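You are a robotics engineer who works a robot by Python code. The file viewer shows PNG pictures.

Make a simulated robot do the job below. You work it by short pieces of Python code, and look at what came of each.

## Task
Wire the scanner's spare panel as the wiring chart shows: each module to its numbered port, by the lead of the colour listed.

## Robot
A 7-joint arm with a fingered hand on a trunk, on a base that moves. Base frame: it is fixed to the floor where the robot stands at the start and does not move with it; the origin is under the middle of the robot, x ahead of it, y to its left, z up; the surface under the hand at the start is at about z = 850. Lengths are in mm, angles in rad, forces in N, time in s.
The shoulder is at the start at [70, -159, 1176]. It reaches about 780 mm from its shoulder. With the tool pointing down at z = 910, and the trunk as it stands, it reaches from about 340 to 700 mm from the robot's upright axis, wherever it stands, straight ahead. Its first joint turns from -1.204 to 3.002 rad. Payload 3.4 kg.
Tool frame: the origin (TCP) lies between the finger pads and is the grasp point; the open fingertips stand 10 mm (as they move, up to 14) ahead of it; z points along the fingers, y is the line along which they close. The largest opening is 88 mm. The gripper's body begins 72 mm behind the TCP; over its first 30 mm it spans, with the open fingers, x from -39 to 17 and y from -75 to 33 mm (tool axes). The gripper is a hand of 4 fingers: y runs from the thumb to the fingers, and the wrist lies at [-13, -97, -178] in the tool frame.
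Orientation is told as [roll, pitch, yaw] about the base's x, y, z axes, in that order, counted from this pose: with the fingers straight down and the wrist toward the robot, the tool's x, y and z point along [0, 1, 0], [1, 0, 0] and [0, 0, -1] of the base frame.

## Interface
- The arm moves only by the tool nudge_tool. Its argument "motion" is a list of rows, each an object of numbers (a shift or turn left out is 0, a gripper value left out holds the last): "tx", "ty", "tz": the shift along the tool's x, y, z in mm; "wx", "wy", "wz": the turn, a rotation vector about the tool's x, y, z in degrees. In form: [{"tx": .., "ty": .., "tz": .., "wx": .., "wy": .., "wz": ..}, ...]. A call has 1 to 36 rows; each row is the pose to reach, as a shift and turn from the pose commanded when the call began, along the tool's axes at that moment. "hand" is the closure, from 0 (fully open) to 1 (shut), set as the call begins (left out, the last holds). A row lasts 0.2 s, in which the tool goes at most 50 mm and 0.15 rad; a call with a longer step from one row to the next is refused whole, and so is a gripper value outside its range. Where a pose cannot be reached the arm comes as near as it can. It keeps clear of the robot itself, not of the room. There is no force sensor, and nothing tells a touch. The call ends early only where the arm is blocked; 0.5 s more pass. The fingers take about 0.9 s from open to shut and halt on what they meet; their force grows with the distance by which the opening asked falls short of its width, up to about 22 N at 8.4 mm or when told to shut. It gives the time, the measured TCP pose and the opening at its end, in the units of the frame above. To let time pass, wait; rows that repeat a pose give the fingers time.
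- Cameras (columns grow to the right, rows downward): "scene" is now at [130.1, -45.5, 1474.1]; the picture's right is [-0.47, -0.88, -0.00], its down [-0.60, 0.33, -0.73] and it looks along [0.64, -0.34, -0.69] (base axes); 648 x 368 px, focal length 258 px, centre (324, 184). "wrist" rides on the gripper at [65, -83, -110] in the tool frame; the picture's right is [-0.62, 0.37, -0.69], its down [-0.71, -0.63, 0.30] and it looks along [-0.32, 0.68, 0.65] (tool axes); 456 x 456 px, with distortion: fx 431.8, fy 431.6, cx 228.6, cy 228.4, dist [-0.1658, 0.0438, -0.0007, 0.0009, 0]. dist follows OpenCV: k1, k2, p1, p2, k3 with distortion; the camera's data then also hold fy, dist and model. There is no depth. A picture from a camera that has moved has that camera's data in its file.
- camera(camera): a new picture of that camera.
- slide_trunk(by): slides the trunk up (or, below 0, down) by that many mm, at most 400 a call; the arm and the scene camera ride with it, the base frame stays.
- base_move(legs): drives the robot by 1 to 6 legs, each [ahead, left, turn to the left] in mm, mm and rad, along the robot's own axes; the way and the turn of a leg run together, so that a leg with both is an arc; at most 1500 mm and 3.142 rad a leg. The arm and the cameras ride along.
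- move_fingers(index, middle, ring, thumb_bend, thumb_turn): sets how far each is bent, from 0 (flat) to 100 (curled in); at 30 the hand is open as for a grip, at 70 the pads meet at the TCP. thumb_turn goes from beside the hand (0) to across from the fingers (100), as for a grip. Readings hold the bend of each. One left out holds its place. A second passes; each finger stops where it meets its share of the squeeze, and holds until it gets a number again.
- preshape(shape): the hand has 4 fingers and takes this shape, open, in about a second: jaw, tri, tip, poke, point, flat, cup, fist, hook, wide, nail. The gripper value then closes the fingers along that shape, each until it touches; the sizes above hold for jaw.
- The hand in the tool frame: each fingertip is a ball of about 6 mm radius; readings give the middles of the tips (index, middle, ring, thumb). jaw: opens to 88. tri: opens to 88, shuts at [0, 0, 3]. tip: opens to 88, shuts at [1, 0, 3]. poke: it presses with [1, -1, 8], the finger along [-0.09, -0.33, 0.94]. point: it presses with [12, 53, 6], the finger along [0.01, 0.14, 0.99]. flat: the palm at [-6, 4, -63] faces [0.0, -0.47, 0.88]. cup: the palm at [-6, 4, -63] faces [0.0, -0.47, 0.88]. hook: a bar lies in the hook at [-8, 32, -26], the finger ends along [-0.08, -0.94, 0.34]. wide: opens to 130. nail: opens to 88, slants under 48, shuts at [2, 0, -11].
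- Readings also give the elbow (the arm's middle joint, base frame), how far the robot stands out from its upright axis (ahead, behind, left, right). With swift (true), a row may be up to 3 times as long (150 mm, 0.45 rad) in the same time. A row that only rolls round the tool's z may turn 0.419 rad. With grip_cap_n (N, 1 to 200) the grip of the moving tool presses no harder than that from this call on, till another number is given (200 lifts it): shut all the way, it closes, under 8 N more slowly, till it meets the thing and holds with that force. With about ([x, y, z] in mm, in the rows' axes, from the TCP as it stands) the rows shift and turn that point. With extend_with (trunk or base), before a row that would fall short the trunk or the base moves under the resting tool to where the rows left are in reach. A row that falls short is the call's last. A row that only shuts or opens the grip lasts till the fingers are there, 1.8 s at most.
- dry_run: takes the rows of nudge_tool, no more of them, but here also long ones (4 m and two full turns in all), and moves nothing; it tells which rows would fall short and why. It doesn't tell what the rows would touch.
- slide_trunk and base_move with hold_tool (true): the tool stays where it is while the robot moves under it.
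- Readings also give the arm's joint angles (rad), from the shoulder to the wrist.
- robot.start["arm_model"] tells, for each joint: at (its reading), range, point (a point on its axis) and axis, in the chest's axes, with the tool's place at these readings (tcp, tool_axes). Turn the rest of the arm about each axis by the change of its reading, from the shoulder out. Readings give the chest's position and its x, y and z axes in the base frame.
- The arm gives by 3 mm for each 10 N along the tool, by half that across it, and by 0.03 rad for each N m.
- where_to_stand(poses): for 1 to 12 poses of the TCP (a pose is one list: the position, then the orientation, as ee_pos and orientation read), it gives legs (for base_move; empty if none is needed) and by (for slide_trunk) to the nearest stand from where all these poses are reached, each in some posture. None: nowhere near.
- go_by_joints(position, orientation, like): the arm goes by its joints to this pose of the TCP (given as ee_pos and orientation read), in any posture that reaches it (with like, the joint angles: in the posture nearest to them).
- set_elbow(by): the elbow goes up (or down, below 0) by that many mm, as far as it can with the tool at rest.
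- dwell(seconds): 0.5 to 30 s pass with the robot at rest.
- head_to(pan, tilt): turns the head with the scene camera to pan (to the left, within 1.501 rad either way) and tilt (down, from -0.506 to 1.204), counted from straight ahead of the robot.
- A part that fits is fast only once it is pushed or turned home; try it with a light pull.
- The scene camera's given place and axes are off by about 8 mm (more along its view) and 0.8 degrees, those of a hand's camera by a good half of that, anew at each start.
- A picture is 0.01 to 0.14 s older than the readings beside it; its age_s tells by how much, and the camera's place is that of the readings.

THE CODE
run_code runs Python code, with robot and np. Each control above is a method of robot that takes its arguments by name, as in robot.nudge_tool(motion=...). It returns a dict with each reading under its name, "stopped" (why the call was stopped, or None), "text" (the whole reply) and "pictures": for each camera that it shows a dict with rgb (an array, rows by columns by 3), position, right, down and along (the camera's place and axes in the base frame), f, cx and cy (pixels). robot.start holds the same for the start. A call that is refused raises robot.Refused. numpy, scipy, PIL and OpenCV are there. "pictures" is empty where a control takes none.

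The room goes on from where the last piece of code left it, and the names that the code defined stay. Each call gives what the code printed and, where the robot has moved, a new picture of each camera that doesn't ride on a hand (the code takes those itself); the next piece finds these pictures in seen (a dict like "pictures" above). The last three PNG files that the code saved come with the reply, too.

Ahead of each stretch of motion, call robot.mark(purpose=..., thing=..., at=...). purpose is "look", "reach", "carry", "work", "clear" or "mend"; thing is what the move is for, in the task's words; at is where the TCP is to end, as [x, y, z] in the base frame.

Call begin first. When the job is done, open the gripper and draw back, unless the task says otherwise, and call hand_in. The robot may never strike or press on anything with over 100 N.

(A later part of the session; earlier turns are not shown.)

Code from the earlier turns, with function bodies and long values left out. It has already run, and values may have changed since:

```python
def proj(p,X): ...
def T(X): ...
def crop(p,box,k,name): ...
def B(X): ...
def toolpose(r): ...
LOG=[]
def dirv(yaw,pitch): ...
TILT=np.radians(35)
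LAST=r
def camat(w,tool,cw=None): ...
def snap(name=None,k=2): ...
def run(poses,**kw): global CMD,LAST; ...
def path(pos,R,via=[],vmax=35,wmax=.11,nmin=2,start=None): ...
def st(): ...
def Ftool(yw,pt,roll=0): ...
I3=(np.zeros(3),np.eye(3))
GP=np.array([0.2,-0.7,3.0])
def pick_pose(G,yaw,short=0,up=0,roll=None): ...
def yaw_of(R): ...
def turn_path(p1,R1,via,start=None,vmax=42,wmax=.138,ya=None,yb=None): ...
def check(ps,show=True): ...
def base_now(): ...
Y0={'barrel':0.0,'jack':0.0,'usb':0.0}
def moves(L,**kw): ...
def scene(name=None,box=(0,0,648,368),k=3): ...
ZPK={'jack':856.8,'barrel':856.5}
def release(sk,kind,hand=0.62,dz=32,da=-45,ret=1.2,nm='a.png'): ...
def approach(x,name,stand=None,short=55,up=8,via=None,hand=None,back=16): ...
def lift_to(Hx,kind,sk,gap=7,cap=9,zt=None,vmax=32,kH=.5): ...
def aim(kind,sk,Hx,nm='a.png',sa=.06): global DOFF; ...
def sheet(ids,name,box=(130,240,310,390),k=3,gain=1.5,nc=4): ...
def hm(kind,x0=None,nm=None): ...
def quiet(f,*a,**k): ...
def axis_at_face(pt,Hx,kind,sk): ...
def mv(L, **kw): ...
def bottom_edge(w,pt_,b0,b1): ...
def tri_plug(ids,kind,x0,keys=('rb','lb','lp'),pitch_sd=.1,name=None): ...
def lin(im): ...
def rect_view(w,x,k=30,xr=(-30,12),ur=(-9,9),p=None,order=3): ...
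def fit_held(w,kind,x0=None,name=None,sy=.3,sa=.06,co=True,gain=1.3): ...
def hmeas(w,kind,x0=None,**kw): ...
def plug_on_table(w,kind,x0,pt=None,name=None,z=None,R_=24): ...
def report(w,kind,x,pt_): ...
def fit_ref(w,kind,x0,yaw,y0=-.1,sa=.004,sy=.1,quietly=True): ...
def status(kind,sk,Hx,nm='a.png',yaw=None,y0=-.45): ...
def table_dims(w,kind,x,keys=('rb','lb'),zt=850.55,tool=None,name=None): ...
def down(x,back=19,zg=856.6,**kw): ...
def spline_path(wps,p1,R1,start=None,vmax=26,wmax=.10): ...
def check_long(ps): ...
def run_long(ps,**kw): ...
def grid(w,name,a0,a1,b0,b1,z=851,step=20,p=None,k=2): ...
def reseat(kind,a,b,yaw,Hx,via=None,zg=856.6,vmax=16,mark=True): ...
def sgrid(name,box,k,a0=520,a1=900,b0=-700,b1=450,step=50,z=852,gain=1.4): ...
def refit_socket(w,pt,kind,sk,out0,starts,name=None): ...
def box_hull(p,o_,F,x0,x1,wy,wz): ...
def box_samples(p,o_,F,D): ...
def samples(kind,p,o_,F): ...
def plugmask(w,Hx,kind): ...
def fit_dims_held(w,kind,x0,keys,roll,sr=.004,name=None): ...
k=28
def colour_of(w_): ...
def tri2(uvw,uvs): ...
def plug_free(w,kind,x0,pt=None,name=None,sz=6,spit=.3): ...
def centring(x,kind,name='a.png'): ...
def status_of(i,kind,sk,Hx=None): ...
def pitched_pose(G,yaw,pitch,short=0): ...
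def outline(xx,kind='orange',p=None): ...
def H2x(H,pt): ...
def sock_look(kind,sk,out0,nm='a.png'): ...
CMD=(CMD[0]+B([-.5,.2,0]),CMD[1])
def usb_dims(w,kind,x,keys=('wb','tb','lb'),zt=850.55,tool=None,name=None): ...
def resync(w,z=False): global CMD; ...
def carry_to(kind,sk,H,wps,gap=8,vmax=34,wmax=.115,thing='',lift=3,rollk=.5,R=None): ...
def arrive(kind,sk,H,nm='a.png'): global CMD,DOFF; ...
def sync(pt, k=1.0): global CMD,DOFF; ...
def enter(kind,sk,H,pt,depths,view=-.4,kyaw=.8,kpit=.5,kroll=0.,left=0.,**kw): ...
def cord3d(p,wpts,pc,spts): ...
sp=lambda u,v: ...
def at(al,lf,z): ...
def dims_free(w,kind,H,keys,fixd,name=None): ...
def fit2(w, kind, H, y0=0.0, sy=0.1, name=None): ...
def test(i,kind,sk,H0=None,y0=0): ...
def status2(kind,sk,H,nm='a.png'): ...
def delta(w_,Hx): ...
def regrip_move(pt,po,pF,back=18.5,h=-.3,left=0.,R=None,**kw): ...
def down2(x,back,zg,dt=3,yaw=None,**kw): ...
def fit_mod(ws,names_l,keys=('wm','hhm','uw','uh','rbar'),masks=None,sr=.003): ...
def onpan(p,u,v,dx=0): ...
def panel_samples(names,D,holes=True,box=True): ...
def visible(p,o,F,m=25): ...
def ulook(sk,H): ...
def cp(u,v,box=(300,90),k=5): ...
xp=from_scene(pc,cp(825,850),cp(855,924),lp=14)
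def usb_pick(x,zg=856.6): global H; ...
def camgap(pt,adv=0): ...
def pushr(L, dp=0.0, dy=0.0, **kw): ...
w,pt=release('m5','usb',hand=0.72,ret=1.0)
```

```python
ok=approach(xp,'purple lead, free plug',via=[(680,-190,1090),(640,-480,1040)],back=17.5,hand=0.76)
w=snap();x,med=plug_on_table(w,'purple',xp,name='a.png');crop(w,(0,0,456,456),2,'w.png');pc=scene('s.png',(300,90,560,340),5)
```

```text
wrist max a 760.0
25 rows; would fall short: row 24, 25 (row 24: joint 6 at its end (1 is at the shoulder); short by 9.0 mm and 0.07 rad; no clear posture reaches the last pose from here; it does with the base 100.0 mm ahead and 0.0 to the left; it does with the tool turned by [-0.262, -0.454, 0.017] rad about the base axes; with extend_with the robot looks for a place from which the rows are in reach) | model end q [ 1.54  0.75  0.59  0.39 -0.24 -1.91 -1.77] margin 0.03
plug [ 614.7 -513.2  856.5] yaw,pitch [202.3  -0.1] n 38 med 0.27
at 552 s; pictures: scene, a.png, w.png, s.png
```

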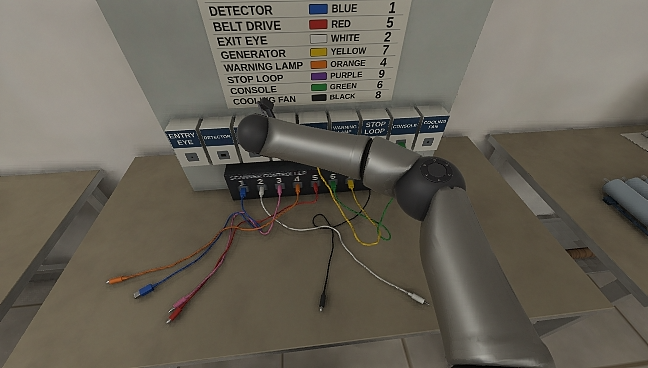

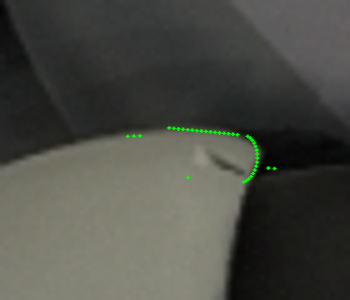

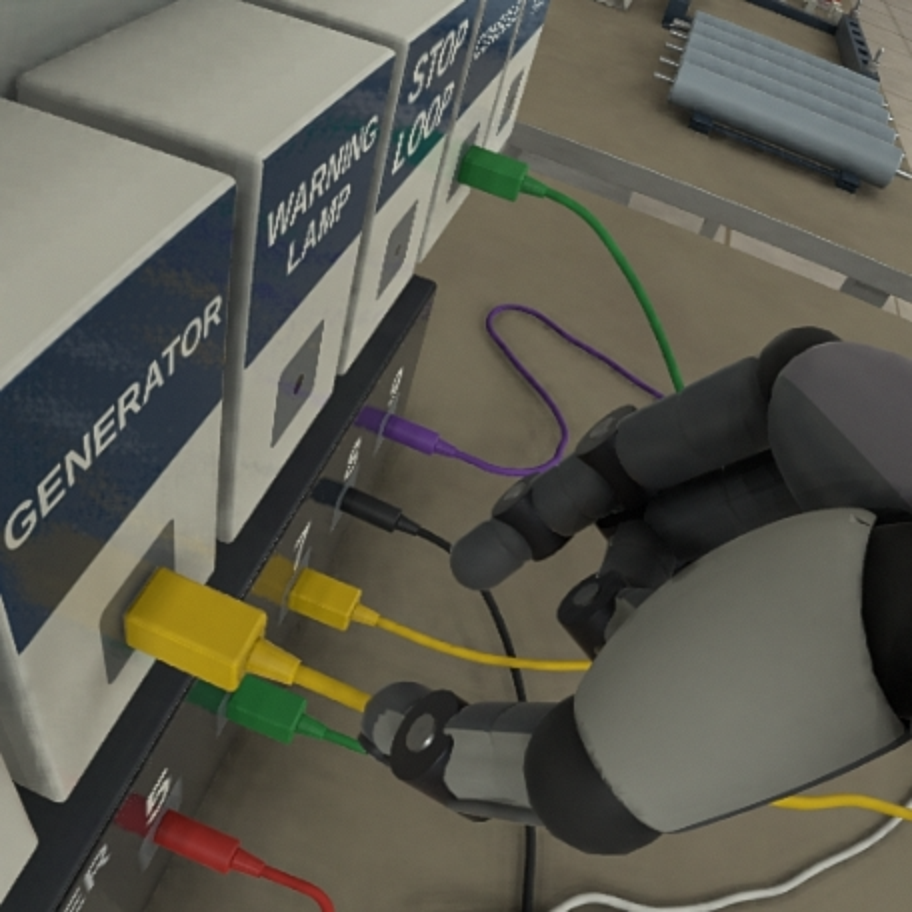

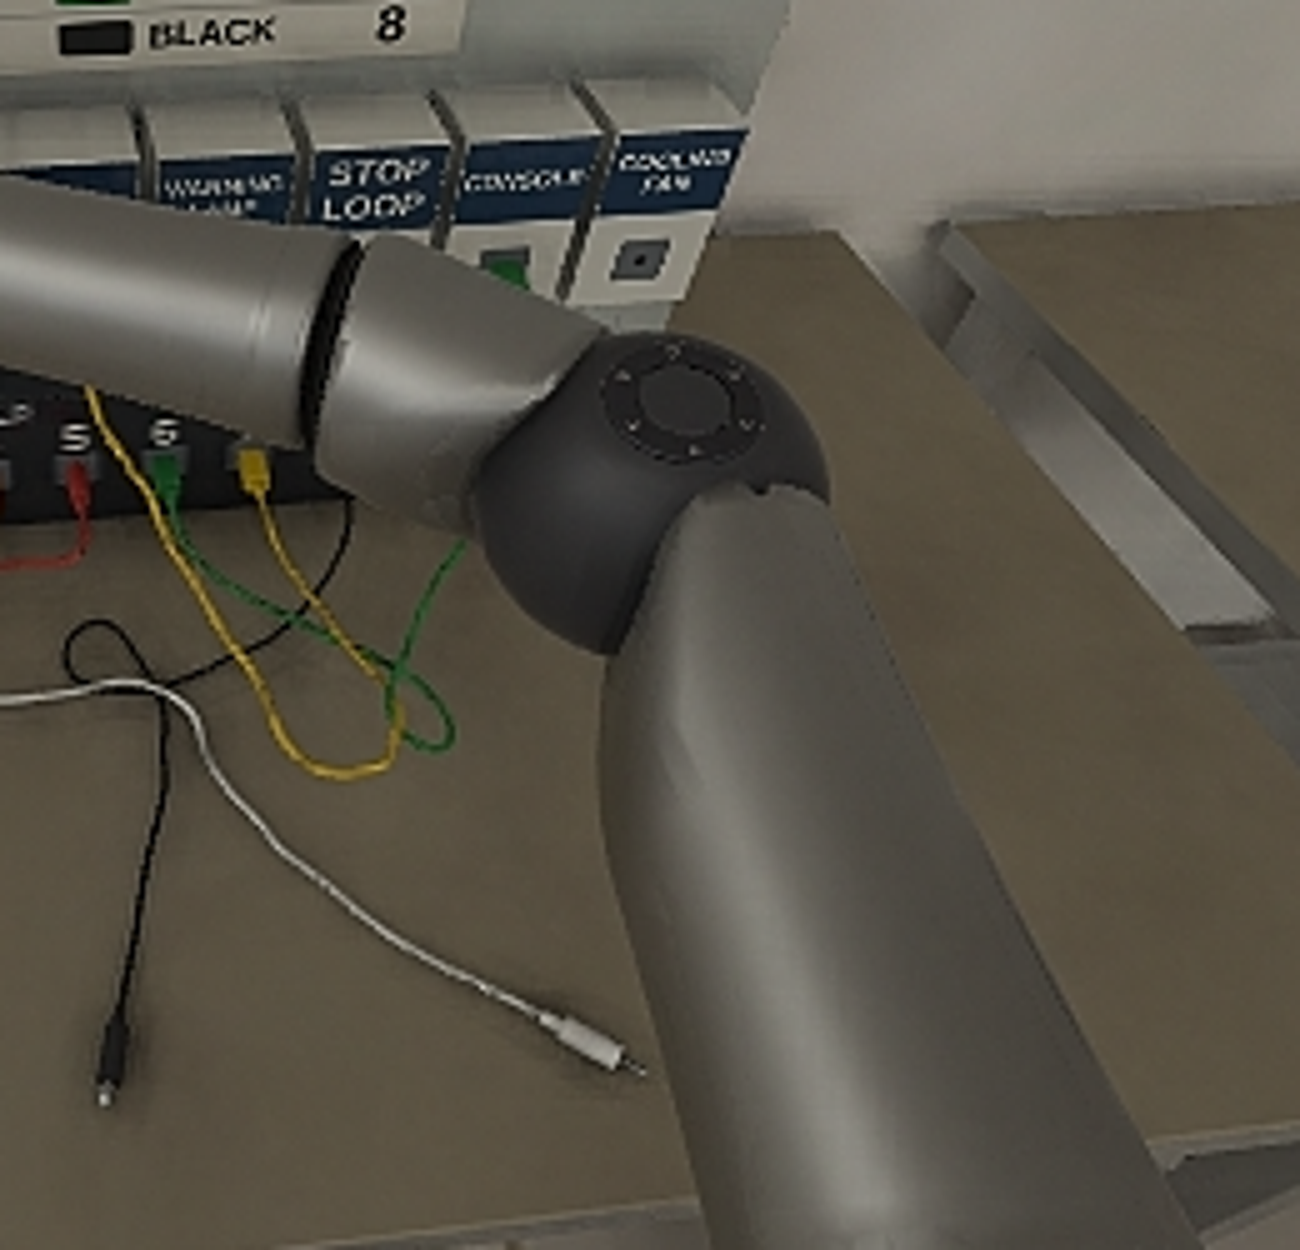

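```python
import time
t0=time.time();rows=[]
pcam=camat(LOG[-1],I3);uv=proj(pcam,GP+Ftool(0,TILT)@[10,0,3])[0].round().astype(int)
for j in range(140,246):
    w_=LOG[j]
    if w_['r']['finger_gap']>14:continue
    c=w_['rgb'][uv[1]-3:uv[1]+4,uv[0]-3:uv[0]+4].reshape(-1,3).mean(0)
    if c[2]>c[1]*1.5 and c[2]>c[0]*1.1:k='purple'
    elif c[0]>c[1]*1.5 and c[1]>c[2]*1.6:k='orange'
    elif c[0]>c[1]*1.3 and c[2]>c[1]:k='pink'
    else:continue
    try:x_,uI,uT,e,a,b=hmeas(w_,k,None)
    except Exception as ex:continue
    cc=w_['cmd'];G=T(cc[0]+cc[1]@GP)
    print(j,k,w_['r']['t'],G.round(0),'yaw %.0f'%np.degrees(yaw_of(cc[1])),'SUM %.2f diff %.1f span %.1f back %.1f'%(uI+uT,uI-uT,a[1]-b[1],-e[0]),'ang',np.degrees([x_[3],x_[4]-TILT]).round(1),'I',a.round(1),'T',b.round(1))
print(time.time()-t0)
```

```text
13.2  3.3] T [-1.2 -9.8  1. ]
145 purple 277.0 [898.  51. 900.] yaw -1 SUM -3.74 diff 18.9 span 23.5 back 16.4 ang [-3.2 -1.1] I [ 0.3 13.3  3.3] T [ -1.3 -10.2   0.9]
146 purple 277.5 [898.  50. 900.] yaw -1 SUM -3.50 diff 18.7 span 23.2 back 16.1 ang [-3.5 -0.2] I [ 0.3 13.2  3.3] T [ -1.6 -10.    0.7]
147 purple 278.5 [887.  48. 901.] yaw -1 SUM -2.77 diff 18.2 span 22.6 back 16.4 ang [-2.9 -4.6] I [ 0.4 12.7  3.4] T [ 0.3 -9.9  2.1]
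152 orange 290.8 [669. 424. 857.] yaw 183 SUM 2.48 diff 16.7 span 20.5 back 18.8 ang [-1.7 -0.1] I [ 1.  10.2  3.8] T [  0.1 -10.3   2. ]
153 orange 297.0 [760. 284. 903.] yaw 45 SUM 3.42 diff 16.4 span 20.1 back 18.9 ang [-2.3 -3.2] I [ 0.9 10.1  3.8] T [  0.2 -10.    2. ]
154 orange 297.0 [760. 284. 903.] yaw 45 SUM 3.39 diff 16.4 span 20.1 back 18.9 ang [-2.4 -3.1] I [ 0.9 10.1  3.8] T [  0.2 -10.    2. ]
159 orange 307.3 [746.  43. 856.] yaw -24 SUM 1.03 diff 15.4 span 18.7 back 17.5 ang [-3.2  0.1] I [0.9 6.1 3.7] T [ -0.3 -12.6   1.6]
160 orange 312.3 [ 869. -116.  901.] yaw -3 SUM 1.35 diff 15.8 span 19.1 back 17.9 ang [-1.6  2.8] I [1.  6.5 3.8] T [ -0.4 -12.6   1.6]
161 orange 312.3 [ 869. -116.  901.] yaw -3 SUM 1.32 diff 15.8 span 19.1 back 17.9 ang [-2.   2.2] I [1.  6.5 3.8] T [ -0.4 -12.6   1.6]
162 orange 312.3 [ 869. -116.  901.] yaw -3 SUM 1.33 diff 15.8 span 19.1 back 17.9 ang [-1.4  3.2] I [1.  6.5 3.8] T [ -0.4 -12.6   1.6]
163 orange 313.6 [ 879. -117.  902.] yaw -3 SUM 1.64 diff 15.7 span 19.1 back 17.8 ang [0.8 0.7] I [1.  6.1 3.8] T [  0.2 -13.    2. ]
164 orange 314.6 [ 879. -114.  901.] yaw -3 SUM 2.86 diff 14.8 span 18.0 back 17.7 ang [1.1 0.9] I [1.2 5.9 3.9] T [  0.2 -12.1   2. ]
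169 orange 330.4 [ 855. -102.  863.] yaw 18 SUM -3.00 diff 14.9 span 18.3 back 16.2 ang [-3.6  3.8] I [1.3 6.3 4. ] T [ -0.1 -11.9   1.8]
170 orange 330.4 [ 855. -102.  863.] yaw 18 SUM -3.01 diff 14.9 span 18.3 back 16.3 ang [-3.6  4. ] I [1.3 6.3 4. ] T [ -0.1 -11.9   1.8]
171 orange 331.8 [ 855. -102.  863.] yaw 18 SUM -1.54 diff 19.6 span 24.1 back 16.7 ang [0.7 1.7] I [ 0.6 12.   3.5] T [  0.1 -12.1   1.9]
172 orange 333.4 [ 855. -102.  862.] yaw 18 SUM -2.11 diff 16.1 span 19.9 back 16.4 ang [-2.1  4.1] I [ 1.2 11.   3.9] T [ 0.  -9.   1.9]
173 orange 335.1 [ 853. -103.  873.] yaw 18 SUM -3.16 diff 16.3 span 20.2 back 16.4 ang [0.7 6.1] I [ 0.5 11.   3.5] T [-0.1 -9.3  1.8]
174 orange 337.9 [ 872. -112.  898.] yaw -0 SUM -2.96 diff 16.4 span 20.3 back 16.0 ang [-0.9  6. ] I [ 1.2 11.   4. ] T [-0.1 -9.3  1.8]
175 orange 338.9 [ 880. -113.  897.] yaw -0 SUM -2.89 diff 16.1 span 20.0 back 16.0 ang [0.5 7.4] I [ 1.2 11.   4. ] T [ 0.  -9.   1.9]
176 orange 339.8 [ 884. -113.  897.] yaw -0 SUM -2.81 diff 16.6 span 20.6 back 15.7 ang [ 2.1 11.2] I [ 1.1 11.6  3.9] T [ 0.  -9.   1.9]
177 orange 341.9 [ 895. -110.  897.] yaw -0 SUM -5.11 diff 14.2 span 17.4 back 14.1 ang [-5.  12.3] I [ 0.5 11.   3.5] T [-2.2 -6.5  0.3]
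178 orange 342.8 [ 890. -111.  897.] yaw -0 SUM -11.80 diff 8.9 span 11.0 back 12.5 ang [-4.4 16.6] I [0.8 8.7 3.7] T [-1.8 -2.3  0.6]
179 orange 344.1 [ 886. -111.  897.] yaw -0 SUM -13.00 diff 20.2 span 25.8 back 11.3 ang [-4.6 13.3] I [ 0.6 13.1  3.5] T [ -0.1 -12.8   1.8]
180 orange 345.7 [ 882. -115.  902.] yaw -0 SUM -1.68 diff 18.8 span 23.1 back 16.9 ang [-0.7 13.6] I [ 0.7 10.3  3.6] T [ -0.1 -12.8   1.8]
181 orange 347.3 [ 887. -113.  901.] yaw -0 SUM -1.37 diff 17.6 span 21.6 back 15.9 ang [ 0.2 14.7] I [ 0.7 10.4  3.6] T [ -0.5 -11.2   1.5]
182 orange 348.6 [ 888. -113.  899.] yaw -0 SUM -1.94 diff 16.8 span 20.6 back 15.4 ang [ 0.1 12. ] I [0.6 9.9 3.5] T [ -0.6 -10.7   1.5]
183 orange 351.3 [ 882. -114.  902.] yaw -0 SUM 1.20 diff 20.6 span 25.0 back 18.2 ang [ 0.9 12. ] I [ 0.8 11.8  3.7] T [  0.1 -13.2   1.9]
184 orange 353.8 [ 887. -113.  899.] yaw -0 SUM 4.87 diff 14.8 span 18.2 back 16.8 ang [1.  0.2] I [0.8 9.8 3.7] T [-0.7 -8.4  1.4]
185 orange 356.5 [ 882. -114.  898.] yaw -0 SUM 4.10 diff 18.1 span 22.2 back 16.8 ang [ 1.8 -5.4] I [ 0.8 10.8  3.7] T [ -0.2 -11.4   1.7]
187 orange 359.8 [ 879. -114.  896.] yaw -0 SUM 2.19 diff 16.7 span 20.5 back 19.5 ang [ 1.1 -1.1] I [0.6 9.9 3.5] T [ -0.2 -10.5   1.7]
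188 orange 361.3 [ 883. -113.  899.] yaw -0 SUM 1.78 diff 17.2 span 20.9 back 18.8 ang [-1.3  4.2] I [ 0.6 10.3  3.5] T [ -0.6 -10.6   1.4]
189 orange 362.5 [ 888. -111.  898.] yaw -0 SUM 1.72 diff 16.5 span 20.2 back 17.8 ang [-0.9  4.1] I [ 1.3 10.3  4. ] T [-0.6 -9.9  1.4]
190 orange 363.9 [ 892. -110.  898.] yaw -0 SUM 1.72 diff 16.7 span 20.4 back 17.3 ang [-0.5  4.3] I [ 0.9 11.1  3.8] T [-0.7 -9.3  1.4]
191 orange 364.8 [ 895. -109.  898.] yaw -0 SUM 1.39 diff 16.6 span 20.5 back 16.8 ang [-0.5  0.4] I [ 0.8 10.8  3.7] T [-0.2 -9.7  1.7]
192 orange 366.1 [ 887. -113.  898.] yaw -0 SUM 2.05 diff 15.6 span 19.2 back 18.4 ang [1.  1.9] I [0.6 9.9 3.5] T [ 1.1 -9.3  2.7]
193 orange 366.7 [ 884. -114.  898.] yaw -0 SUM 1.78 diff 15.7 span 19.4 back 19.0 ang [0.8 0.2] I [0.6 9.9 3.5] T [ 1.4 -9.5  2.8]
207 purple 405.4 [ 629. -510.  857.] yaw 180 SUM 2.33 diff 16.4 span 20.1 back 19.0 ang [-0.9  2.1] I [ 0.5 11.   3.5] T [-0.4 -9.1  1.6]
208 purple 407.6 [ 629. -510.  855.] yaw 180 SUM 4.97 diff 17.5 span 20.4 back 18.6 ang [-6.  10.5] I [ 4.8 11.6  6.5] T [-0.2 -8.8  1.7]
211 purple 412.5 [ 626. -509.  856.] yaw 189 SUM 1.69 diff 17.3 span 20.9 back 18.3 ang [-7.   1.2] I [1.5 8.8 4.2] T [ -0.5 -12.1   1.5]
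219 purple 428.2 [ 810. -334.  856.] yaw 83 SUM 2.29 diff 15.5 span 19.0 back 21.7 ang [0.8 7. ] I [0.8 8.8 3.6] T [ -0.1 -10.2   1.8]
220 purple 432.2 [ 838. -391.  859.] yaw 8 SUM 2.91 diff 16.9 span 20.6 back 21.5 ang [-5.2  5.5] I [0.9 9.1 3.8] T [ -0.2 -11.4   1.7]
221 purple 432.2 [ 838. -391.  859.] yaw 8 SUM 2.96 diff 16.2 span 19.8 back 21.3 ang [-7.1  2.1] I [1.  9.1 3.8] T [  0.  -10.6   1.9]
222 purple 436.9 [ 845. -389.  856.] yaw -4 SUM 2.02 diff 16.6 span 20.3 back 20.8 ang [-10.2   0.8] I [0.7 9.3 3.6] T [ -0.3 -10.9   1.6]
223 purple 439.6 [ 866. -386.  903.] yaw -7 SUM 3.36 diff 17.5 span 21.2 back 21.7 ang [-2.6  5.7] I [0.8 9.8 3.7] T [  0.  -11.5   1.9]
224 purple 440.4 [ 870. -384.  903.] yaw -7 SUM 3.46 diff 17.2 span 21.0 back 21.6 ang [-2.3  5.5] I [0.8 9.8 3.7] T [  0.1 -11.2   2. ]
229 purple 448.7 [ 847. -336.  857.] yaw 70 SUM 1.98 diff 16.0 span 19.6 back 15.6 ang [-3.7 -3.9] I [0.5 9.9 3.5] T [-0.2 -9.7  1.7]
230 purple 452.5 [ 850. -386.  856.] yaw -4 SUM 2.67 diff 16.3 span 20.0 back 15.6 ang [-3.9  1.9] I [ 1.2 10.   3.9] T [  0.3 -10.    2.1]
231 purple 454.4 [ 873. -384.  901.] yaw -4 SUM 3.71 diff 16.7 span 20.3 back 16.4 ang [-5.6 -2.7] I [ 1.2 10.   3.9] T [  0.1 -10.3   2. ]
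232 purple 455.4 [ 876. -384.  900.] yaw -4 SUM 3.74 diff 16.7 span 20.3 back 16.4 ang [-5.9 -3.1] I [ 1.2 10.   3.9] T [  0.1 -10.3   2. ]
233 purple 456.6 [ 882. -383.  901.] yaw -4 SUM 4.13 diff 16.3 span 19.9 back 14.2 ang [-4.  -2.2] I [1.2 9.9 3.9] T [ -0.3 -10.    1.6]
234 purple 457.7 [ 884. -383.  903.] yaw -4 SUM 8.19 diff 13.4 span 16.4 back 16.5 ang [1.7 0.5] I [0.6 9.3 3.6] T [ 0.7 -7.2  2.3]
237 purple 462.5 [ 876. -385.  894.] yaw -2 SUM -4.58 diff 16.3 span 20.3 back 18.3 ang [-0.9  6.4] I [0.8 9.8 3.7] T [ -0.2 -10.5   1.7]
238 purple 464.1 [ 881. -383.  897.] yaw -2 SUM -5.41 diff 15.6 span 19.4 back 18.0 ang [-2.7  6.1] I [0.4 9.5 3.4] T [-0.6 -9.8  1.4]
239 purple 465.4 [ 879. -384.  900.] yaw -2 SUM -0.12 diff 22.4 span 27.3 back 19.4 ang [0.9 5.6] I [ 0.8 12.9  3.7] T [ -0.1 -14.4   1.8]
240 purple 468.0 [ 885. -383.  901.] yaw -2 SUM 2.01 diff 17.0 span 20.8 back 18.6 ang [-6.7 -2.9] I [ 0.5 11.   3.5] T [-0.6 -9.8  1.4]
241 purple 469.2 [ 892. -382.  901.] yaw -2 SUM 2.05 diff 16.8 span 20.5 back 17.4 ang [0.  6.3] I [ 0.3 11.1  3.3] T [-1.4 -9.4  0.9]
242 purple 470.2 [ 895. -381.  900.] yaw -2 SUM -9.58 diff 10.1 span 13.2 back 15.4 ang [-8.9 -3.8] I [1.5 9.8 4.1] T [ 1.7 -3.4  3. ]
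243 purple 471.3 [ 890. -382.  902.] yaw -2 SUM 13.07 diff 10.5 span 12.9 back 18.6 ang [ 0.5 -8.1] I [0.5 8.9 3.5] T [ 1.8 -3.9  3.1]
160.45440006256104
at 552 s; pictures: none, as the robot has not moved
```

```python
def try_stand(x,stand,via,short=55,up=8,back=17.5,tilt=0):
    G=x[:3]-dirv(x[3],0)*back;p1,R1=pick_pose(G,x[3],short=short,up=up);p2,R2=pick_pose(G,x[3])
    sh=B([*(np.array(stand)-base_now()),0])
    ps=turn_path(p1-sh,R1,[B(v_) for v_ in via]);ps+=path(p2-sh,R2,start=ps[-1])
    print(stand,short,end=' ');check(ps)
for stand,short,up in [((229,-126),25,25),((229,-126),35,15),((260,-126),50,8),((260,-100),40,15),((229,-200),55,8)]:
    try_stand(xp,stand,[(680,-190,1090),(640,-430,1040)],short,up)
print(LAST['text'][-700:])
```

```text
(229, -126) 25 29 rows; every row is in reach | model end q [ 1.29  0.73  0.91  0.2  -0.45 -1.97 -1.83] margin 0.03
(229, -126) 35 29 rows; would fall short: row 25 (row 25: joint 6 at its end (1 is at the shoulder); short by 5.0 mm and 0.035 rad; another posture of the arm reaches the last pose; with extend_with the robot looks for a place from which the rows are in reach) | model end q [ 1.3   0.72  0.78  0.2  -0.32 -1.97 -1.84] margin 0.03
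(260, -126) 50 29 rows; every row is in reach | model end q [ 1.36  1.04  1.2   0.76 -0.75 -1.8  -1.64] margin 0.07
(260, -100) 40 29 rows; every row is in reach | model end q [ 1.4   0.9   0.85  0.47 -0.48 -1.87 -1.83] margin 0.03
(229, -200) 55 29 rows; every row is in reach | model end q [ 1.39  1.01  1.25  0.96 -0.74 -1.67 -1.43] margin 0.07
t: 552.3
ee_pos: [709.2, -484.8, 1066.6]
orientation: [0.612, -0.033, -2.053]
finger_gap: 26.1
shape: tip
bend: [58.0, 93.0, 95.0, 57.0, 100.0]
fingertips: [[0.0, 18.1, 2.9], [-7.1, -2.9, -40.7], [-21.8, -5.5, -45.9], [0.0, -19.1, 2.2]]
joint angles: [1.737, 0.162, 1.459, 1.262, -2.194, -1.951, 2.784]
elbow: [412.1, -503.5, 1204.8]
joints allow a turn about the tool's z of: [0.349, -4.712]
trunk travel left (down, up): [-783.0, 57.0]
robot x, y, heading: [162.0, -207.7, -0.411]
stands out: [627.0, 256.0, 252.0, 266.0]
chest position: [161.7, -206.6, 1162.9]
chest axes: [[0.9189, -0.3946, -0.001], [0.3946, 0.9189, 0.0006], [0.0007, -0.0009, 1.0]]
head pan, tilt: [-0.101, 0.799]
at 552 s; pictures: scene
```

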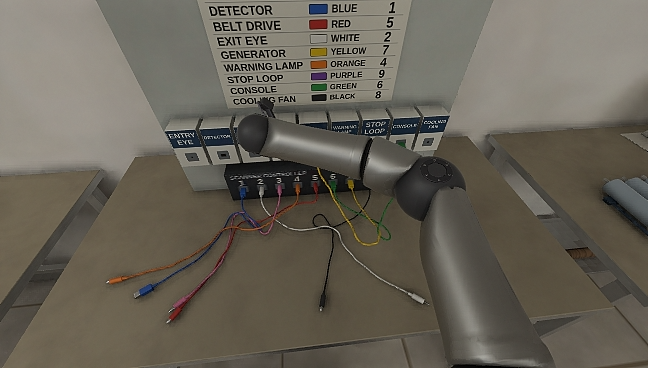

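```python
ok=approach(xp,'purple lead, free plug',stand=(229,-200),via=[(680,-190,1090),(620,-430,1040)],back=17.5,hand=0.76)
if ok:
    w=snap();x,med=plug_on_table(w,'purple',xp,name='a.png');crop(w,(0,0,456,456),2,'w.png');pc=scene('s.png',(260,90,520,340),5)
```

```text
wrist max a 760.0
25 rows; every row is in reach | model end q [ 1.49  0.92  1.25  0.82 -0.72 -1.81 -1.39] margin 0.07
base at [ 228.7 -199. ] heading -0.0007
t 559.4 cmd [ 659.3 -526.2  911.8] ee-cmd [-1.2  1.1 -0.6] [ 0.004  0.007 -0.011] gap 18.5 tips [-0.3, 15.4, 3.5] [0.1, -17.2, 1.9] q [ 1.57  0.93  1.1   0.86 -0.63 -1.77 -1.4 ]
plug [ 607.1 -527.3  856.8] yaw,pitch [175.1  -1.5] n 75 med 0.2
at 559 s; pictures: scene, a.png, w.png, s.png
```

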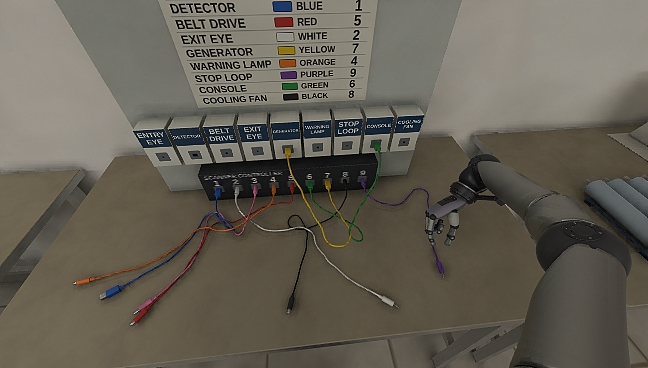

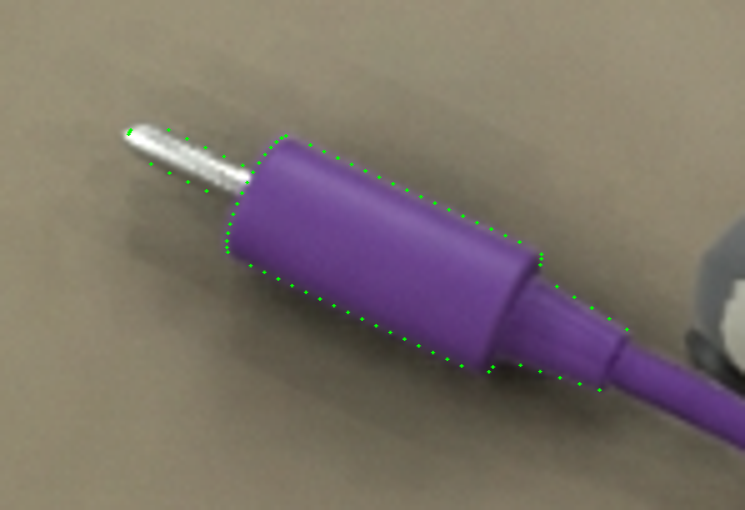

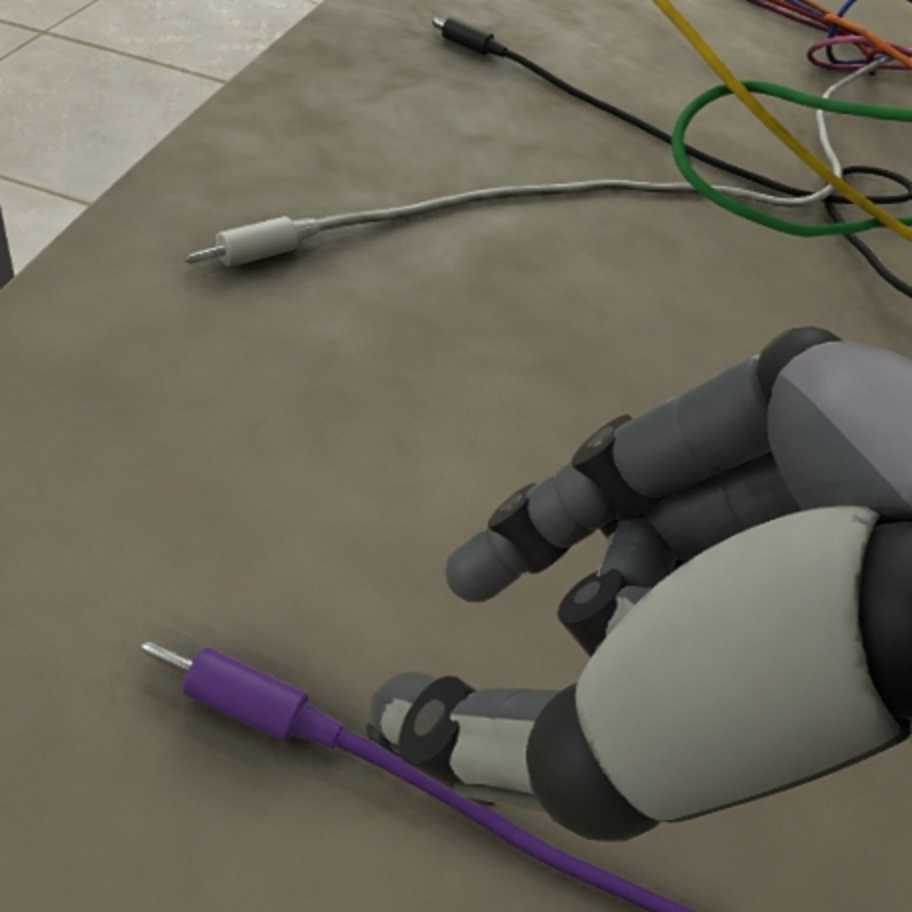

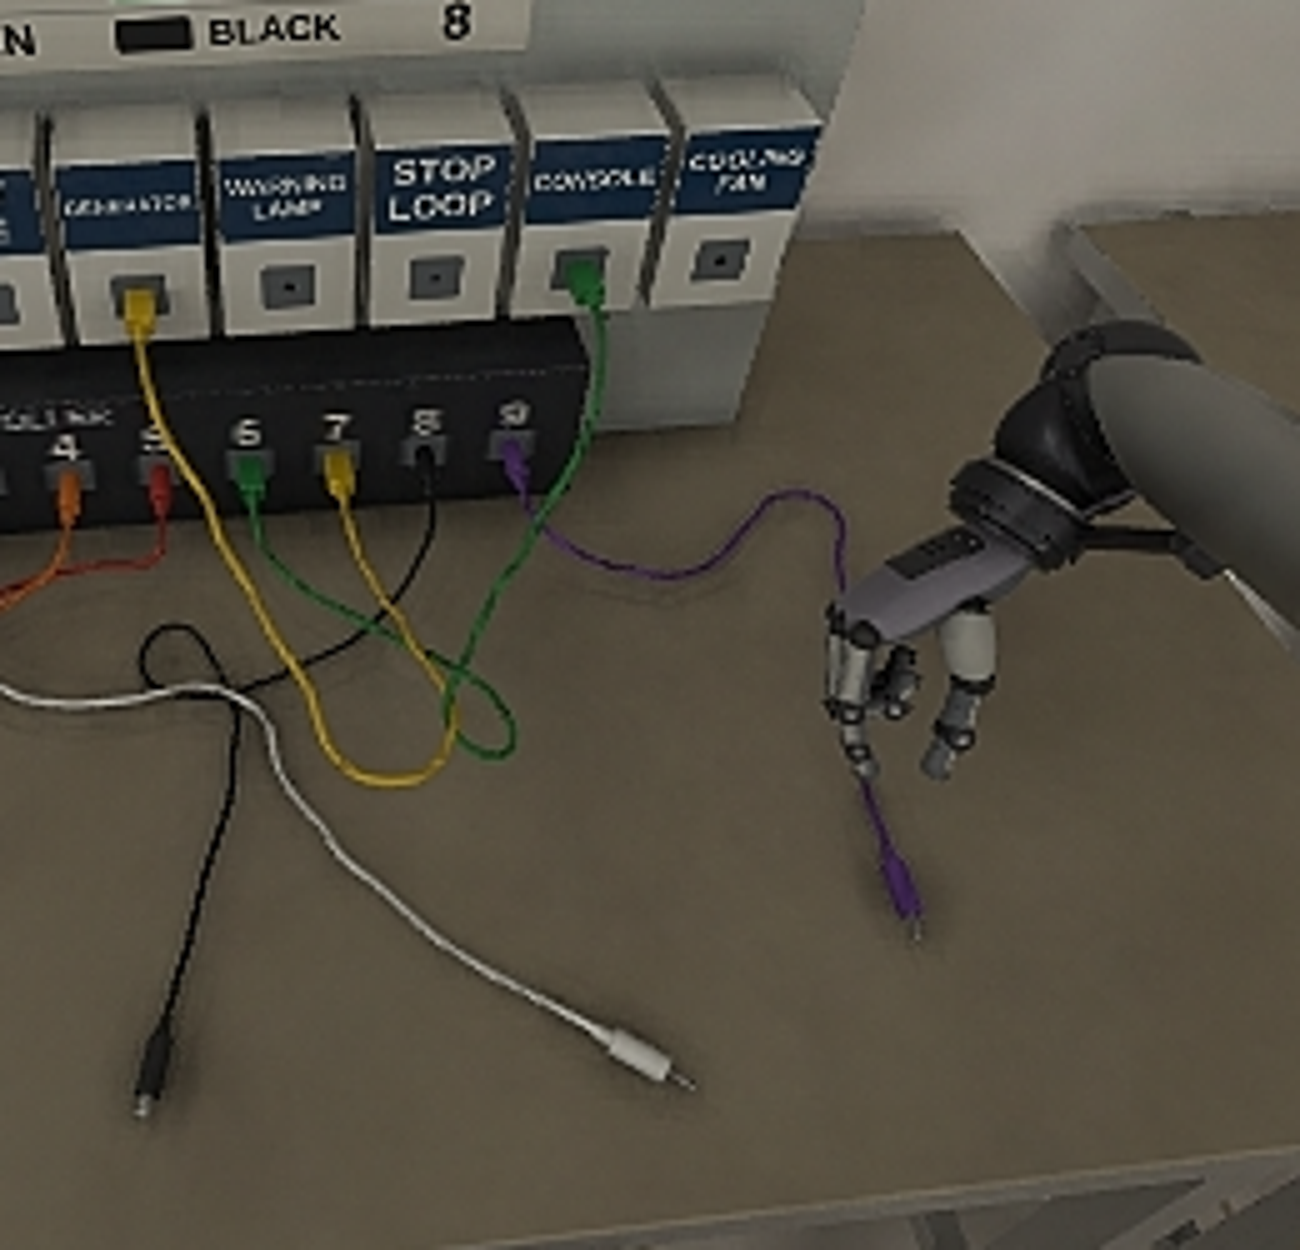

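```python
resync(w)
down2(x,18.5,855.9,dt=1)
x2=centring(x,'purple')
```

```text
t 561.4 cmd [ 627.5 -528.2  858.2] ee-cmd [-0.6  1.1  1.5] [ 0.012 -0.002 -0.011] gap 20.9 tips [1.5, 14.7, 3.6] [0.1, -17.2, 1.9] q [ 1.49  0.98  1.06  0.95 -0.63 -1.67 -1.47]
plug [ 606.3 -528.6  855.6] yaw,pitch [175.6  -0. ] n 62 med 0.25
I [-18.4 -17.9  -0. ] T [-20.2  15.9   2.5] hand yaw 175.0
at 561 s; pictures: scene, a.png
```

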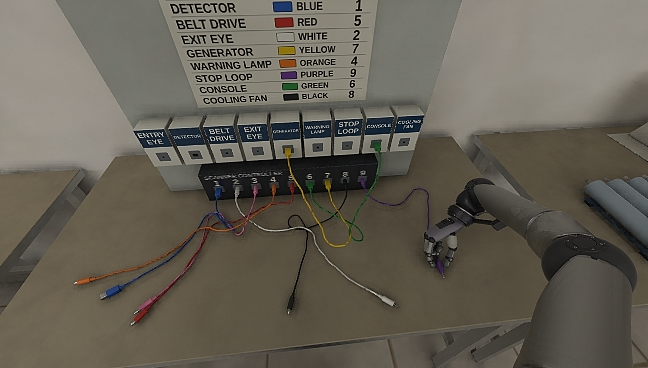

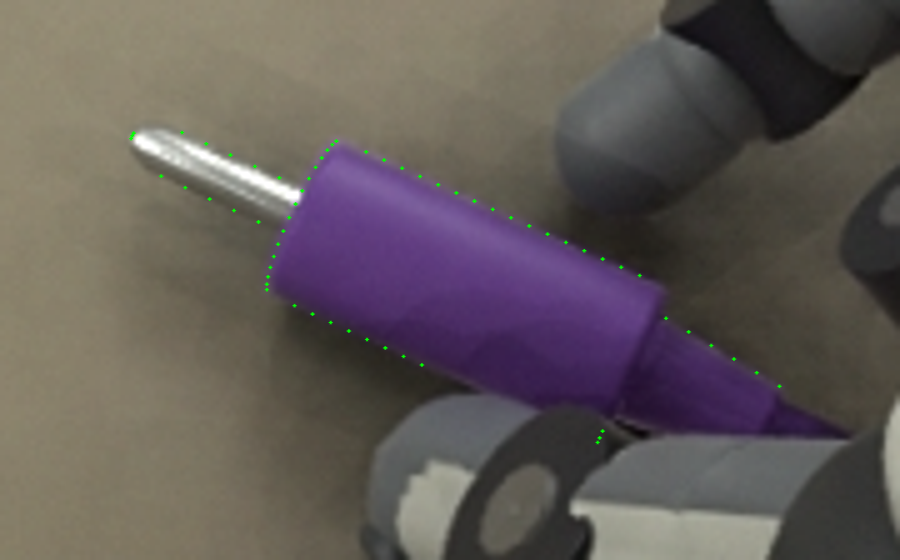

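```python
for j,w_ in enumerate(LOG):
    c=w_['cmd'];G=T(c[0]+c[1]@GP)
    if G[2]<862:
        ee=toolpose(w_['r']);tl=np.degrees(np.arcsin(c[1][2,0]));ft=w_['r']['fingertips']
        zi=(ee[0]+ee[1]@np.array(ft[0]))[2];zt=(ee[0]+ee[1]@np.array(ft[3]))[2]
        print(j,w_['r']['t'],G.round(1),'yaw %.0f tilt %.0f roll %.3f/%.3f'%(np.degrees(yaw_of(c[1])),tl,-c[1][2,1],-ee[1][2,1]),'lagz %.1f'%(ee[0]-c[0])[2],'gap',w_['r']['finger_gap'],ft[0],ft[3],'z I %.1f T %.1f'%(zi,zt))
```

```text
Traceback (most recent call last):
  File "code355", line 2, in <module>
    c=w_['cmd'];G=T(c[0]+c[1]@GP)
      ~~^^^^^^^
KeyError: 'cmd'
at 561 s; pictures: none, as the robot has not moved
```

```python
for j,w_ in enumerate(LOG):
    if 'cmd' not in w_:continue
    c=w_['cmd'];G=T(c[0]+c[1]@GP)
    if G[2]<862:
        ee=toolpose(w_['r']);tl=np.degrees(np.arcsin(c[1][2,0]));ft=w_['r']['fingertips']
        zi=(ee[0]+ee[1]@np.array(ft[0]))[2];zt=(ee[0]+ee[1]@np.array(ft[3]))[2]
        print(j,w_['r']['t'],G.round(0),G[2].round(1),'yaw %.0f tilt %.0f roll %.3f/%.3f'%(np.degrees(yaw_of(c[1])),tl,-c[1][2,1],-ee[1][2,1]),'lagz %.1f'%(ee[0]-c[0])[2],'gap',w_['r']['finger_gap'],ft[0],ft[3],'z I %.1f T %.1f'%(zi,zt))
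```

```text
863.3 T 860.3
19 44.1 [ 827. -309.  861.] 860.7 yaw -0 tilt 35 roll -0.000/0.007 lagz -1.0 gap 32.6 [0.0, 22.1, 3.6] [-0.2, -22.4, 1.8] z I 858.9 T 860.6
20 46.1 [ 836. -317.  857.] 856.6 yaw -34 tilt 35 roll 0.000/0.002 lagz 1.7 gap 33.4 [0.0, 22.1, 3.6] [-0.2, -22.4, 1.8] z I 857.6 T 859.1
21 47.9 [ 836. -317.  857.] 856.6 yaw -34 tilt 35 roll 0.000/0.002 lagz 1.4 gap 7.5 [1.1, 7.0, 3.3] [1.4, -12.3, 1.7] z I 858.2 T 859.7
22 49.0 [ 836. -317.  854.] 854.1 yaw -34 tilt 35 roll 0.050/0.044 lagz 4.2 gap 5.6 [0.1, 6.9, 3.8] [1.4, -12.3, 1.7] z I 857.2 T 860.6
32 68.2 [ 532. -359.  855.] 855.3 yaw 180 tilt 35 roll 0.040/0.034 lagz 2.3 gap 33.0 [1.4, 22.1, 3.8] [-0.5, -22.8, 3.1] z I 856.8 T 857.9
33 70.3 [ 532. -359.  855.] 855.3 yaw 180 tilt 35 roll 0.040/0.035 lagz 2.3 gap 9.0 [1.2, 9.7, 3.0] [-0.3, -10.0, 2.3] z I 857.8 T 858.2
40 87.0 [866.   6. 855.] 854.8 yaw 33 tilt 35 roll 0.050/0.048 lagz 2.8 gap 5.0 [0.6, 7.7, 3.3] [-0.3, -8.6, 1.6] z I 857.2 T 858.8
58 118.9 [595. 140. 856.] 855.6 yaw 202 tilt 35 roll 0.050/0.049 lagz 2.1 gap 7.8 [0.5, 6.4, 2.7] [0.3, -11.6, 0.7] z I 857.8 T 860.2
62 129.0 [725.  10. 855.] 855.3 yaw 10 tilt 35 roll 0.050/0.050 lagz 2.7 gap 9.9 [1.1, 7.4, 3.2] [0.1, -11.4, 2.2] z I 858.0 T 859.1
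66 138.5 [ 861. -149.  855.] 855.4 yaw 66 tilt 35 roll 0.050/0.046 lagz 2.1 gap 6.0 [0.9, 9.0, 4.5] [0.3, -10.0, 2.7] z I 856.2 T 858.2
74 151.4 [ 872. -129.  855.] 855.0 yaw 54 tilt 35 roll 0.050/0.051 lagz 3.2 gap 27.9 [1.2, 18.8, 3.5] [0.7, -20.0, 1.7] z I 857.4 T 860.5
75 153.8 [ 872. -129.  855.] 855.0 yaw 54 tilt 35 roll 0.050/0.051 lagz 2.8 gap 7.7 [1.4, 7.9, 2.3] [-0.5, -10.6, 2.0] z I 858.6 T 858.7
76 155.0 [ 872. -129.  855.] 855.0 yaw 54 tilt 35 roll 0.050/0.051 lagz 2.6 gap 6.8 [1.4, 8.5, 3.0] [0.5, -11.1, 2.3] z I 857.8 T 858.9
77 156.0 [ 872. -129.  854.] 853.8 yaw 54 tilt 35 roll 0.100/0.097 lagz 4.1 gap 6.9 [0.7, 8.7, 3.4] [1.7, -10.6, 3.1] z I 857.0 T 859.7
78 157.0 [ 872. -129.  854.] 853.8 yaw 54 tilt 35 roll 0.100/0.097 lagz 4.3 gap 4.7 [0.9, 7.8, 3.4] [1.7, -10.1, 1.8] z I 857.4 T 860.9
89 169.3 [ 865. -144.  856.] 856.2 yaw 50 tilt 35 roll 0.050/0.048 lagz 2.1 gap 28.1 [0.4, 19.2, 2.7] [0.0, -20.2, 1.8] z I 857.7 T 860.1
90 171.4 [ 865. -144.  856.] 856.2 yaw 50 tilt 35 roll 0.050/0.050 lagz 1.6 gap 1.3 [1.2, 4.8, 4.1] [-0.6, -10.3, 3.3] z I 857.2 T 857.6
91 171.4 [ 865. -144.  856.] 856.2 yaw 50 tilt 35 roll 0.050/0.050 lagz 1.6 gap 1.3 [1.2, 4.8, 4.1] [-0.6, -10.3, 3.3] z I 857.2 T 857.6
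93 176.2 [ 867. -130.  856.] 856.5 yaw 57 tilt 35 roll 0.050/0.051 lagz 2.5 gap 25.4 [0.0, 18.2, 2.2] [0.6, -19.6, 1.3] z I 858.6 T 861.6
94 179.9 [ 874. -133.  857.] 856.7 yaw 52 tilt 35 roll 0.050/0.056 lagz 1.0 gap 7.3 [0.2, 8.8, 3.9] [0.3, -11.8, 0.7] z I 856.4 T 860.3
114 211.1 [581. 270. 857.] 856.6 yaw 183 tilt 35 roll 0.050/0.047 lagz 1.7 gap 26.0 [0.4, 19.2, 3.5] [-0.4, -19.4, 2.1] z I 857.1 T 859.6
115 212.7 [582. 270. 857.] 856.6 yaw 183 tilt 35 roll 0.050/0.047 lagz 1.3 gap 9.3 [0.8, 6.6, 3.1] [0.0, -13.7, 1.8] z I 857.8 T 859.4
117 224.1 [858. 100. 857.] 856.6 yaw 5 tilt 35 roll 0.050/0.047 lagz 2.2 gap 9.1 [1.2, 6.7, 2.9] [0.2, -14.0, 2.2] z I 859.1 T 860.1
118 225.3 [856. 100. 857.] 856.8 yaw -9 tilt 35 roll 0.050/0.050 lagz 0.6 gap 13.3 [0.8, 8.9, 3.3] [0.2, -15.5, 1.4] z I 857.0 T 859.4
119 227.0 [854. 103. 857.] 857.2 yaw -30 tilt 35 roll 0.050/0.046 lagz 2.2 gap 19.7 [0.2, 15.0, 3.3] [0.2, -15.5, 1.4] z I 858.4 T 861.4
120 228.9 [854. 103. 857.] 856.6 yaw -30 tilt 35 roll 0.050/0.046 lagz 2.1 gap 10.0 [1.1, 8.8, 2.7] [0.7, -10.1, 1.6] z I 859.0 T 860.6
121 230.3 [854. 103. 856.] 856.1 yaw -30 tilt 35 roll 0.050/0.046 lagz 2.2 gap 11.3 [1.3, 10.0, 2.9] [1.2, -10.6, 2.1] z I 858.5 T 860.1
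137 261.3 [573. 365. 856.] 856.5 yaw 179 tilt 35 roll 0.050/0.051 lagz 1.3 gap 25.3 [0.6, 16.7, 3.6] [0.2, -18.5, 2.2] z I 856.7 T 859.4
138 263.1 [573. 365. 856.] 856.5 yaw 179 tilt 35 roll 0.050/0.050 lagz 0.9 gap 12.8 [1.4, 12.8, 2.4] [-0.1, -11.1, 1.7] z I 857.9 T 858.8
151 288.7 [669. 424. 857.] 856.6 yaw 183 tilt 35 roll 0.050/0.052 lagz 0.9 gap 22.6 [1.0, 17.8, 2.7] [-0.4, -18.9, 3.3] z I 857.2 T 857.9
152 290.8 [669. 424. 857.] 856.6 yaw 183 tilt 35 roll 0.050/0.049 lagz 0.8 gap 6.4 [1.2, 10.3, 4.7] [0.1, -10.5, 2.8] z I 856.0 T 858.0
158 305.0 [746.  43. 856.] 855.6 yaw -24 tilt 35 roll 0.050/0.045 lagz 2.9 gap 25.6 [0.2, 17.8, 3.1] [0.6, -19.3, 2.4] z I 857.6 T 860.1
159 307.3 [746.  43. 856.] 855.6 yaw -24 tilt 35 roll 0.050/0.048 lagz 2.4 gap 3.9 [0.8, 6.2, 4.1] [0.1, -12.1, 2.2] z I 857.1 T 859.1
196 379.0 [ 555. -441.  856.] 856.2 yaw 180 tilt 35 roll 0.050/0.042 lagz 2.7 gap 26.7 [0.0, 19.0, 3.5] [-0.9, -19.5, 1.1] z I 857.5 T 860.6
197 380.8 [ 555. -441.  856.] 856.2 yaw 180 tilt 35 roll 0.050/0.042 lagz 2.1 gap 9.0 [1.5, 10.3, 2.9] [0.7, -11.4, 2.2] z I 858.7 T 859.7
206 403.6 [ 629. -510.  857.] 856.6 yaw 180 tilt 35 roll 0.050/0.047 lagz 1.1 gap 19.7 [1.1, 13.5, 3.1] [0.0, -15.8, 1.8] z I 857.5 T 859.3
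207 405.4 [ 629. -510.  857.] 856.6 yaw 180 tilt 35 roll 0.050/0.047 lagz 0.2 gap 10.7 [1.2, 9.0, 1.9] [0.2, -8.6, 1.2] z I 857.8 T 858.6
208 407.6 [ 629. -510.  855.] 855.2 yaw 180 tilt 35 roll 0.050/0.049 lagz 1.2 gap 9.3 [6.9, 7.6, 3.3] [-0.6, -8.3, 2.2] z I 859.6 T 857.0
209 409.3 [ 629. -510.  859.] 858.7 yaw 180 tilt 35 roll 0.050/0.048 lagz -0.3 gap 15.1 [-0.1, 13.8, 2.6] [0.7, -14.7, 2.7] z I 857.9 T 859.6
210 409.3 [ 629. -510.  859.] 858.7 yaw 180 tilt 35 roll 0.050/0.048 lagz -0.3 gap 15.1 [-0.1, 13.8, 2.6] [0.7, -14.7, 2.7] z I 857.9 T 859.6
211 412.5 [ 626. -509.  856.] 856.3 yaw 189 tilt 35 roll 0.050/0.040 lagz -0.4 gap 8.7 [2.9, 6.9, 3.0] [1.1, -11.7, 2.0] z I 857.2 T 857.7
217 426.8 [ 811. -335.  856.] 856.3 yaw 83 tilt 35 roll 0.050/0.050 lagz 1.6 gap 19.6 [0.4, 14.6, 2.9] [-0.1, -15.8, 3.3] z I 857.3 T 858.2
218 426.8 [ 811. -335.  856.] 856.3 yaw 83 tilt 35 roll 0.050/0.050 lagz 1.6 gap 19.6 [0.4, 14.6, 2.9] [-0.1, -15.8, 3.3] z I 857.3 T 858.2
219 428.2 [ 810. -334.  856.] 856.3 yaw 83 tilt 35 roll 0.050/0.050 lagz 1.6 gap 6.5 [1.1, 8.4, 2.3] [-0.3, -9.7, 2.2] z I 858.5 T 858.7
220 432.2 [ 838. -391.  859.] 858.7 yaw 8 tilt 35 roll 0.050/0.058 lagz -0.4 gap 5.0 [1.5, 9.4, 3.6] [0.4, -11.1, 2.4] z I 858.0 T 859.5
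221 432.2 [ 838. -391.  859.] 858.7 yaw 8 tilt 35 roll 0.050/0.058 lagz -0.4 gap 5.0 [1.5, 9.4, 3.6] [0.4, -11.1, 2.4] z I 858.0 T 859.5
222 436.9 [ 845. -389.  856.] 855.9 yaw -4 tilt 35 roll 0.050/0.054 lagz 1.7 gap 6.7 [0.0, 10.2, 3.0] [-1.3, -9.9, 3.3] z I 856.9 T 857.0
228 447.0 [ 847. -336.  857.] 856.6 yaw 70 tilt 35 roll 0.050/0.054 lagz 1.5 gap 18.2 [-0.1, 13.9, 3.5] [0.2, -14.8, 2.7] z I 856.7 T 859.1
229 448.7 [ 847. -336.  857.] 856.6 yaw 70 tilt 35 roll 0.050/0.054 lagz 1.2 gap 8.5 [0.7, 9.2, 2.1] [-0.6, -9.5, 2.5] z I 858.3 T 858.2
230 452.5 [ 850. -386.  856.] 855.9 yaw -4 tilt 35 roll 0.050/0.056 lagz 3.9 gap 6.5 [1.1, 9.7, 4.1] [0.7, -9.1, 2.0] z I 858.9 T 861.4
246 482.7 [ 556. -534.  857.] 856.6 yaw 179 tilt 38 roll 0.050/0.042 lagz 0.3 gap 23.1 [1.2, 18.1, 3.1] [0.1, -19.1, 2.5] z I 856.6 T 858.0
247 484.0 [ 556. -534.  857.] 856.6 yaw 179 tilt 38 roll 0.050/0.044 lagz -0.1 gap 9.9 [1.7, 12.0, 2.5] [-0.3, -9.0, 2.2] z I 857.2 T 857.2
256 508.2 [ 558. -575.  857.] 856.8 yaw 197 tilt 38 roll 0.050/0.041 lagz 1.6 gap 25.1 [1.6, 18.1, 3.0] [0.1, -18.6, 1.9] z I 858.5 T 859.9
257 508.2 [ 558. -575.  857.] 856.8 yaw 197 tilt 38 roll 0.050/0.041 lagz 1.6 gap 25.1 [1.6, 18.1, 3.0] [0.1, -18.6, 1.9] z I 858.5 T 859.9
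258 510.0 [ 558. -575.  857.] 856.8 yaw 197 tilt 38 roll 0.050/0.041 lagz 1.3 gap 10.3 [1.0, 11.2, 3.0] [-0.4, -12.1, 1.4] z I 858.1 T 859.4
268 534.6 [ 552. -486.  857.] 856.6 yaw 185 tilt 38 roll 0.050/0.047 lagz 1.6 gap 25.7 [0.6, 18.1, 3.7] [0.2, -19.1, 1.5] z I 857.0 T 860.2
269 536.4 [ 552. -486.  857.] 856.6 yaw 185 tilt 38 roll 0.050/0.049 lagz 1.1 gap 11.7 [0.6, 10.0, 3.2] [0.3, -11.4, 2.4] z I 857.3 T 858.8
279 561.4 [ 626. -529.  856.] 855.9 yaw 175 tilt 36 roll 0.050/0.038 lagz 1.5 gap 20.9 [1.5, 14.7, 3.6] [0.1, -17.2, 1.9] z I 857.1 T 858.9
at 561 s; pictures: none, as the robot has not moved
```

```python
run([CMD]*2,hand=0.91);st()
H=hm('purple',np.r_[GP+Ftool(0,TILT+.02)[:,0]*18.5,0,TILT+.02],nm='a.png')
```

```text
t 562.5 cmd [ 627.5 -528.2  858.2] ee-cmd [-1.2  1.2  0.9] [ 0.009  0.007 -0.012] gap 11.7 tips [1.0, 10.9, 2.8] [-0.4, -8.9, 1.8] q [ 1.49  0.97  1.06  0.94 -0.63 -1.68 -1.47]
uI 10.07 uT -8.42 SUM 1.65 diff 18.49 mid [-18.6  -0.    1.5] ang [4.5 6.9] I [ 0.4 12.5  3.4] T [ -0.1 -10.2   1.8]
at 562 s; pictures: scene, a.png
```

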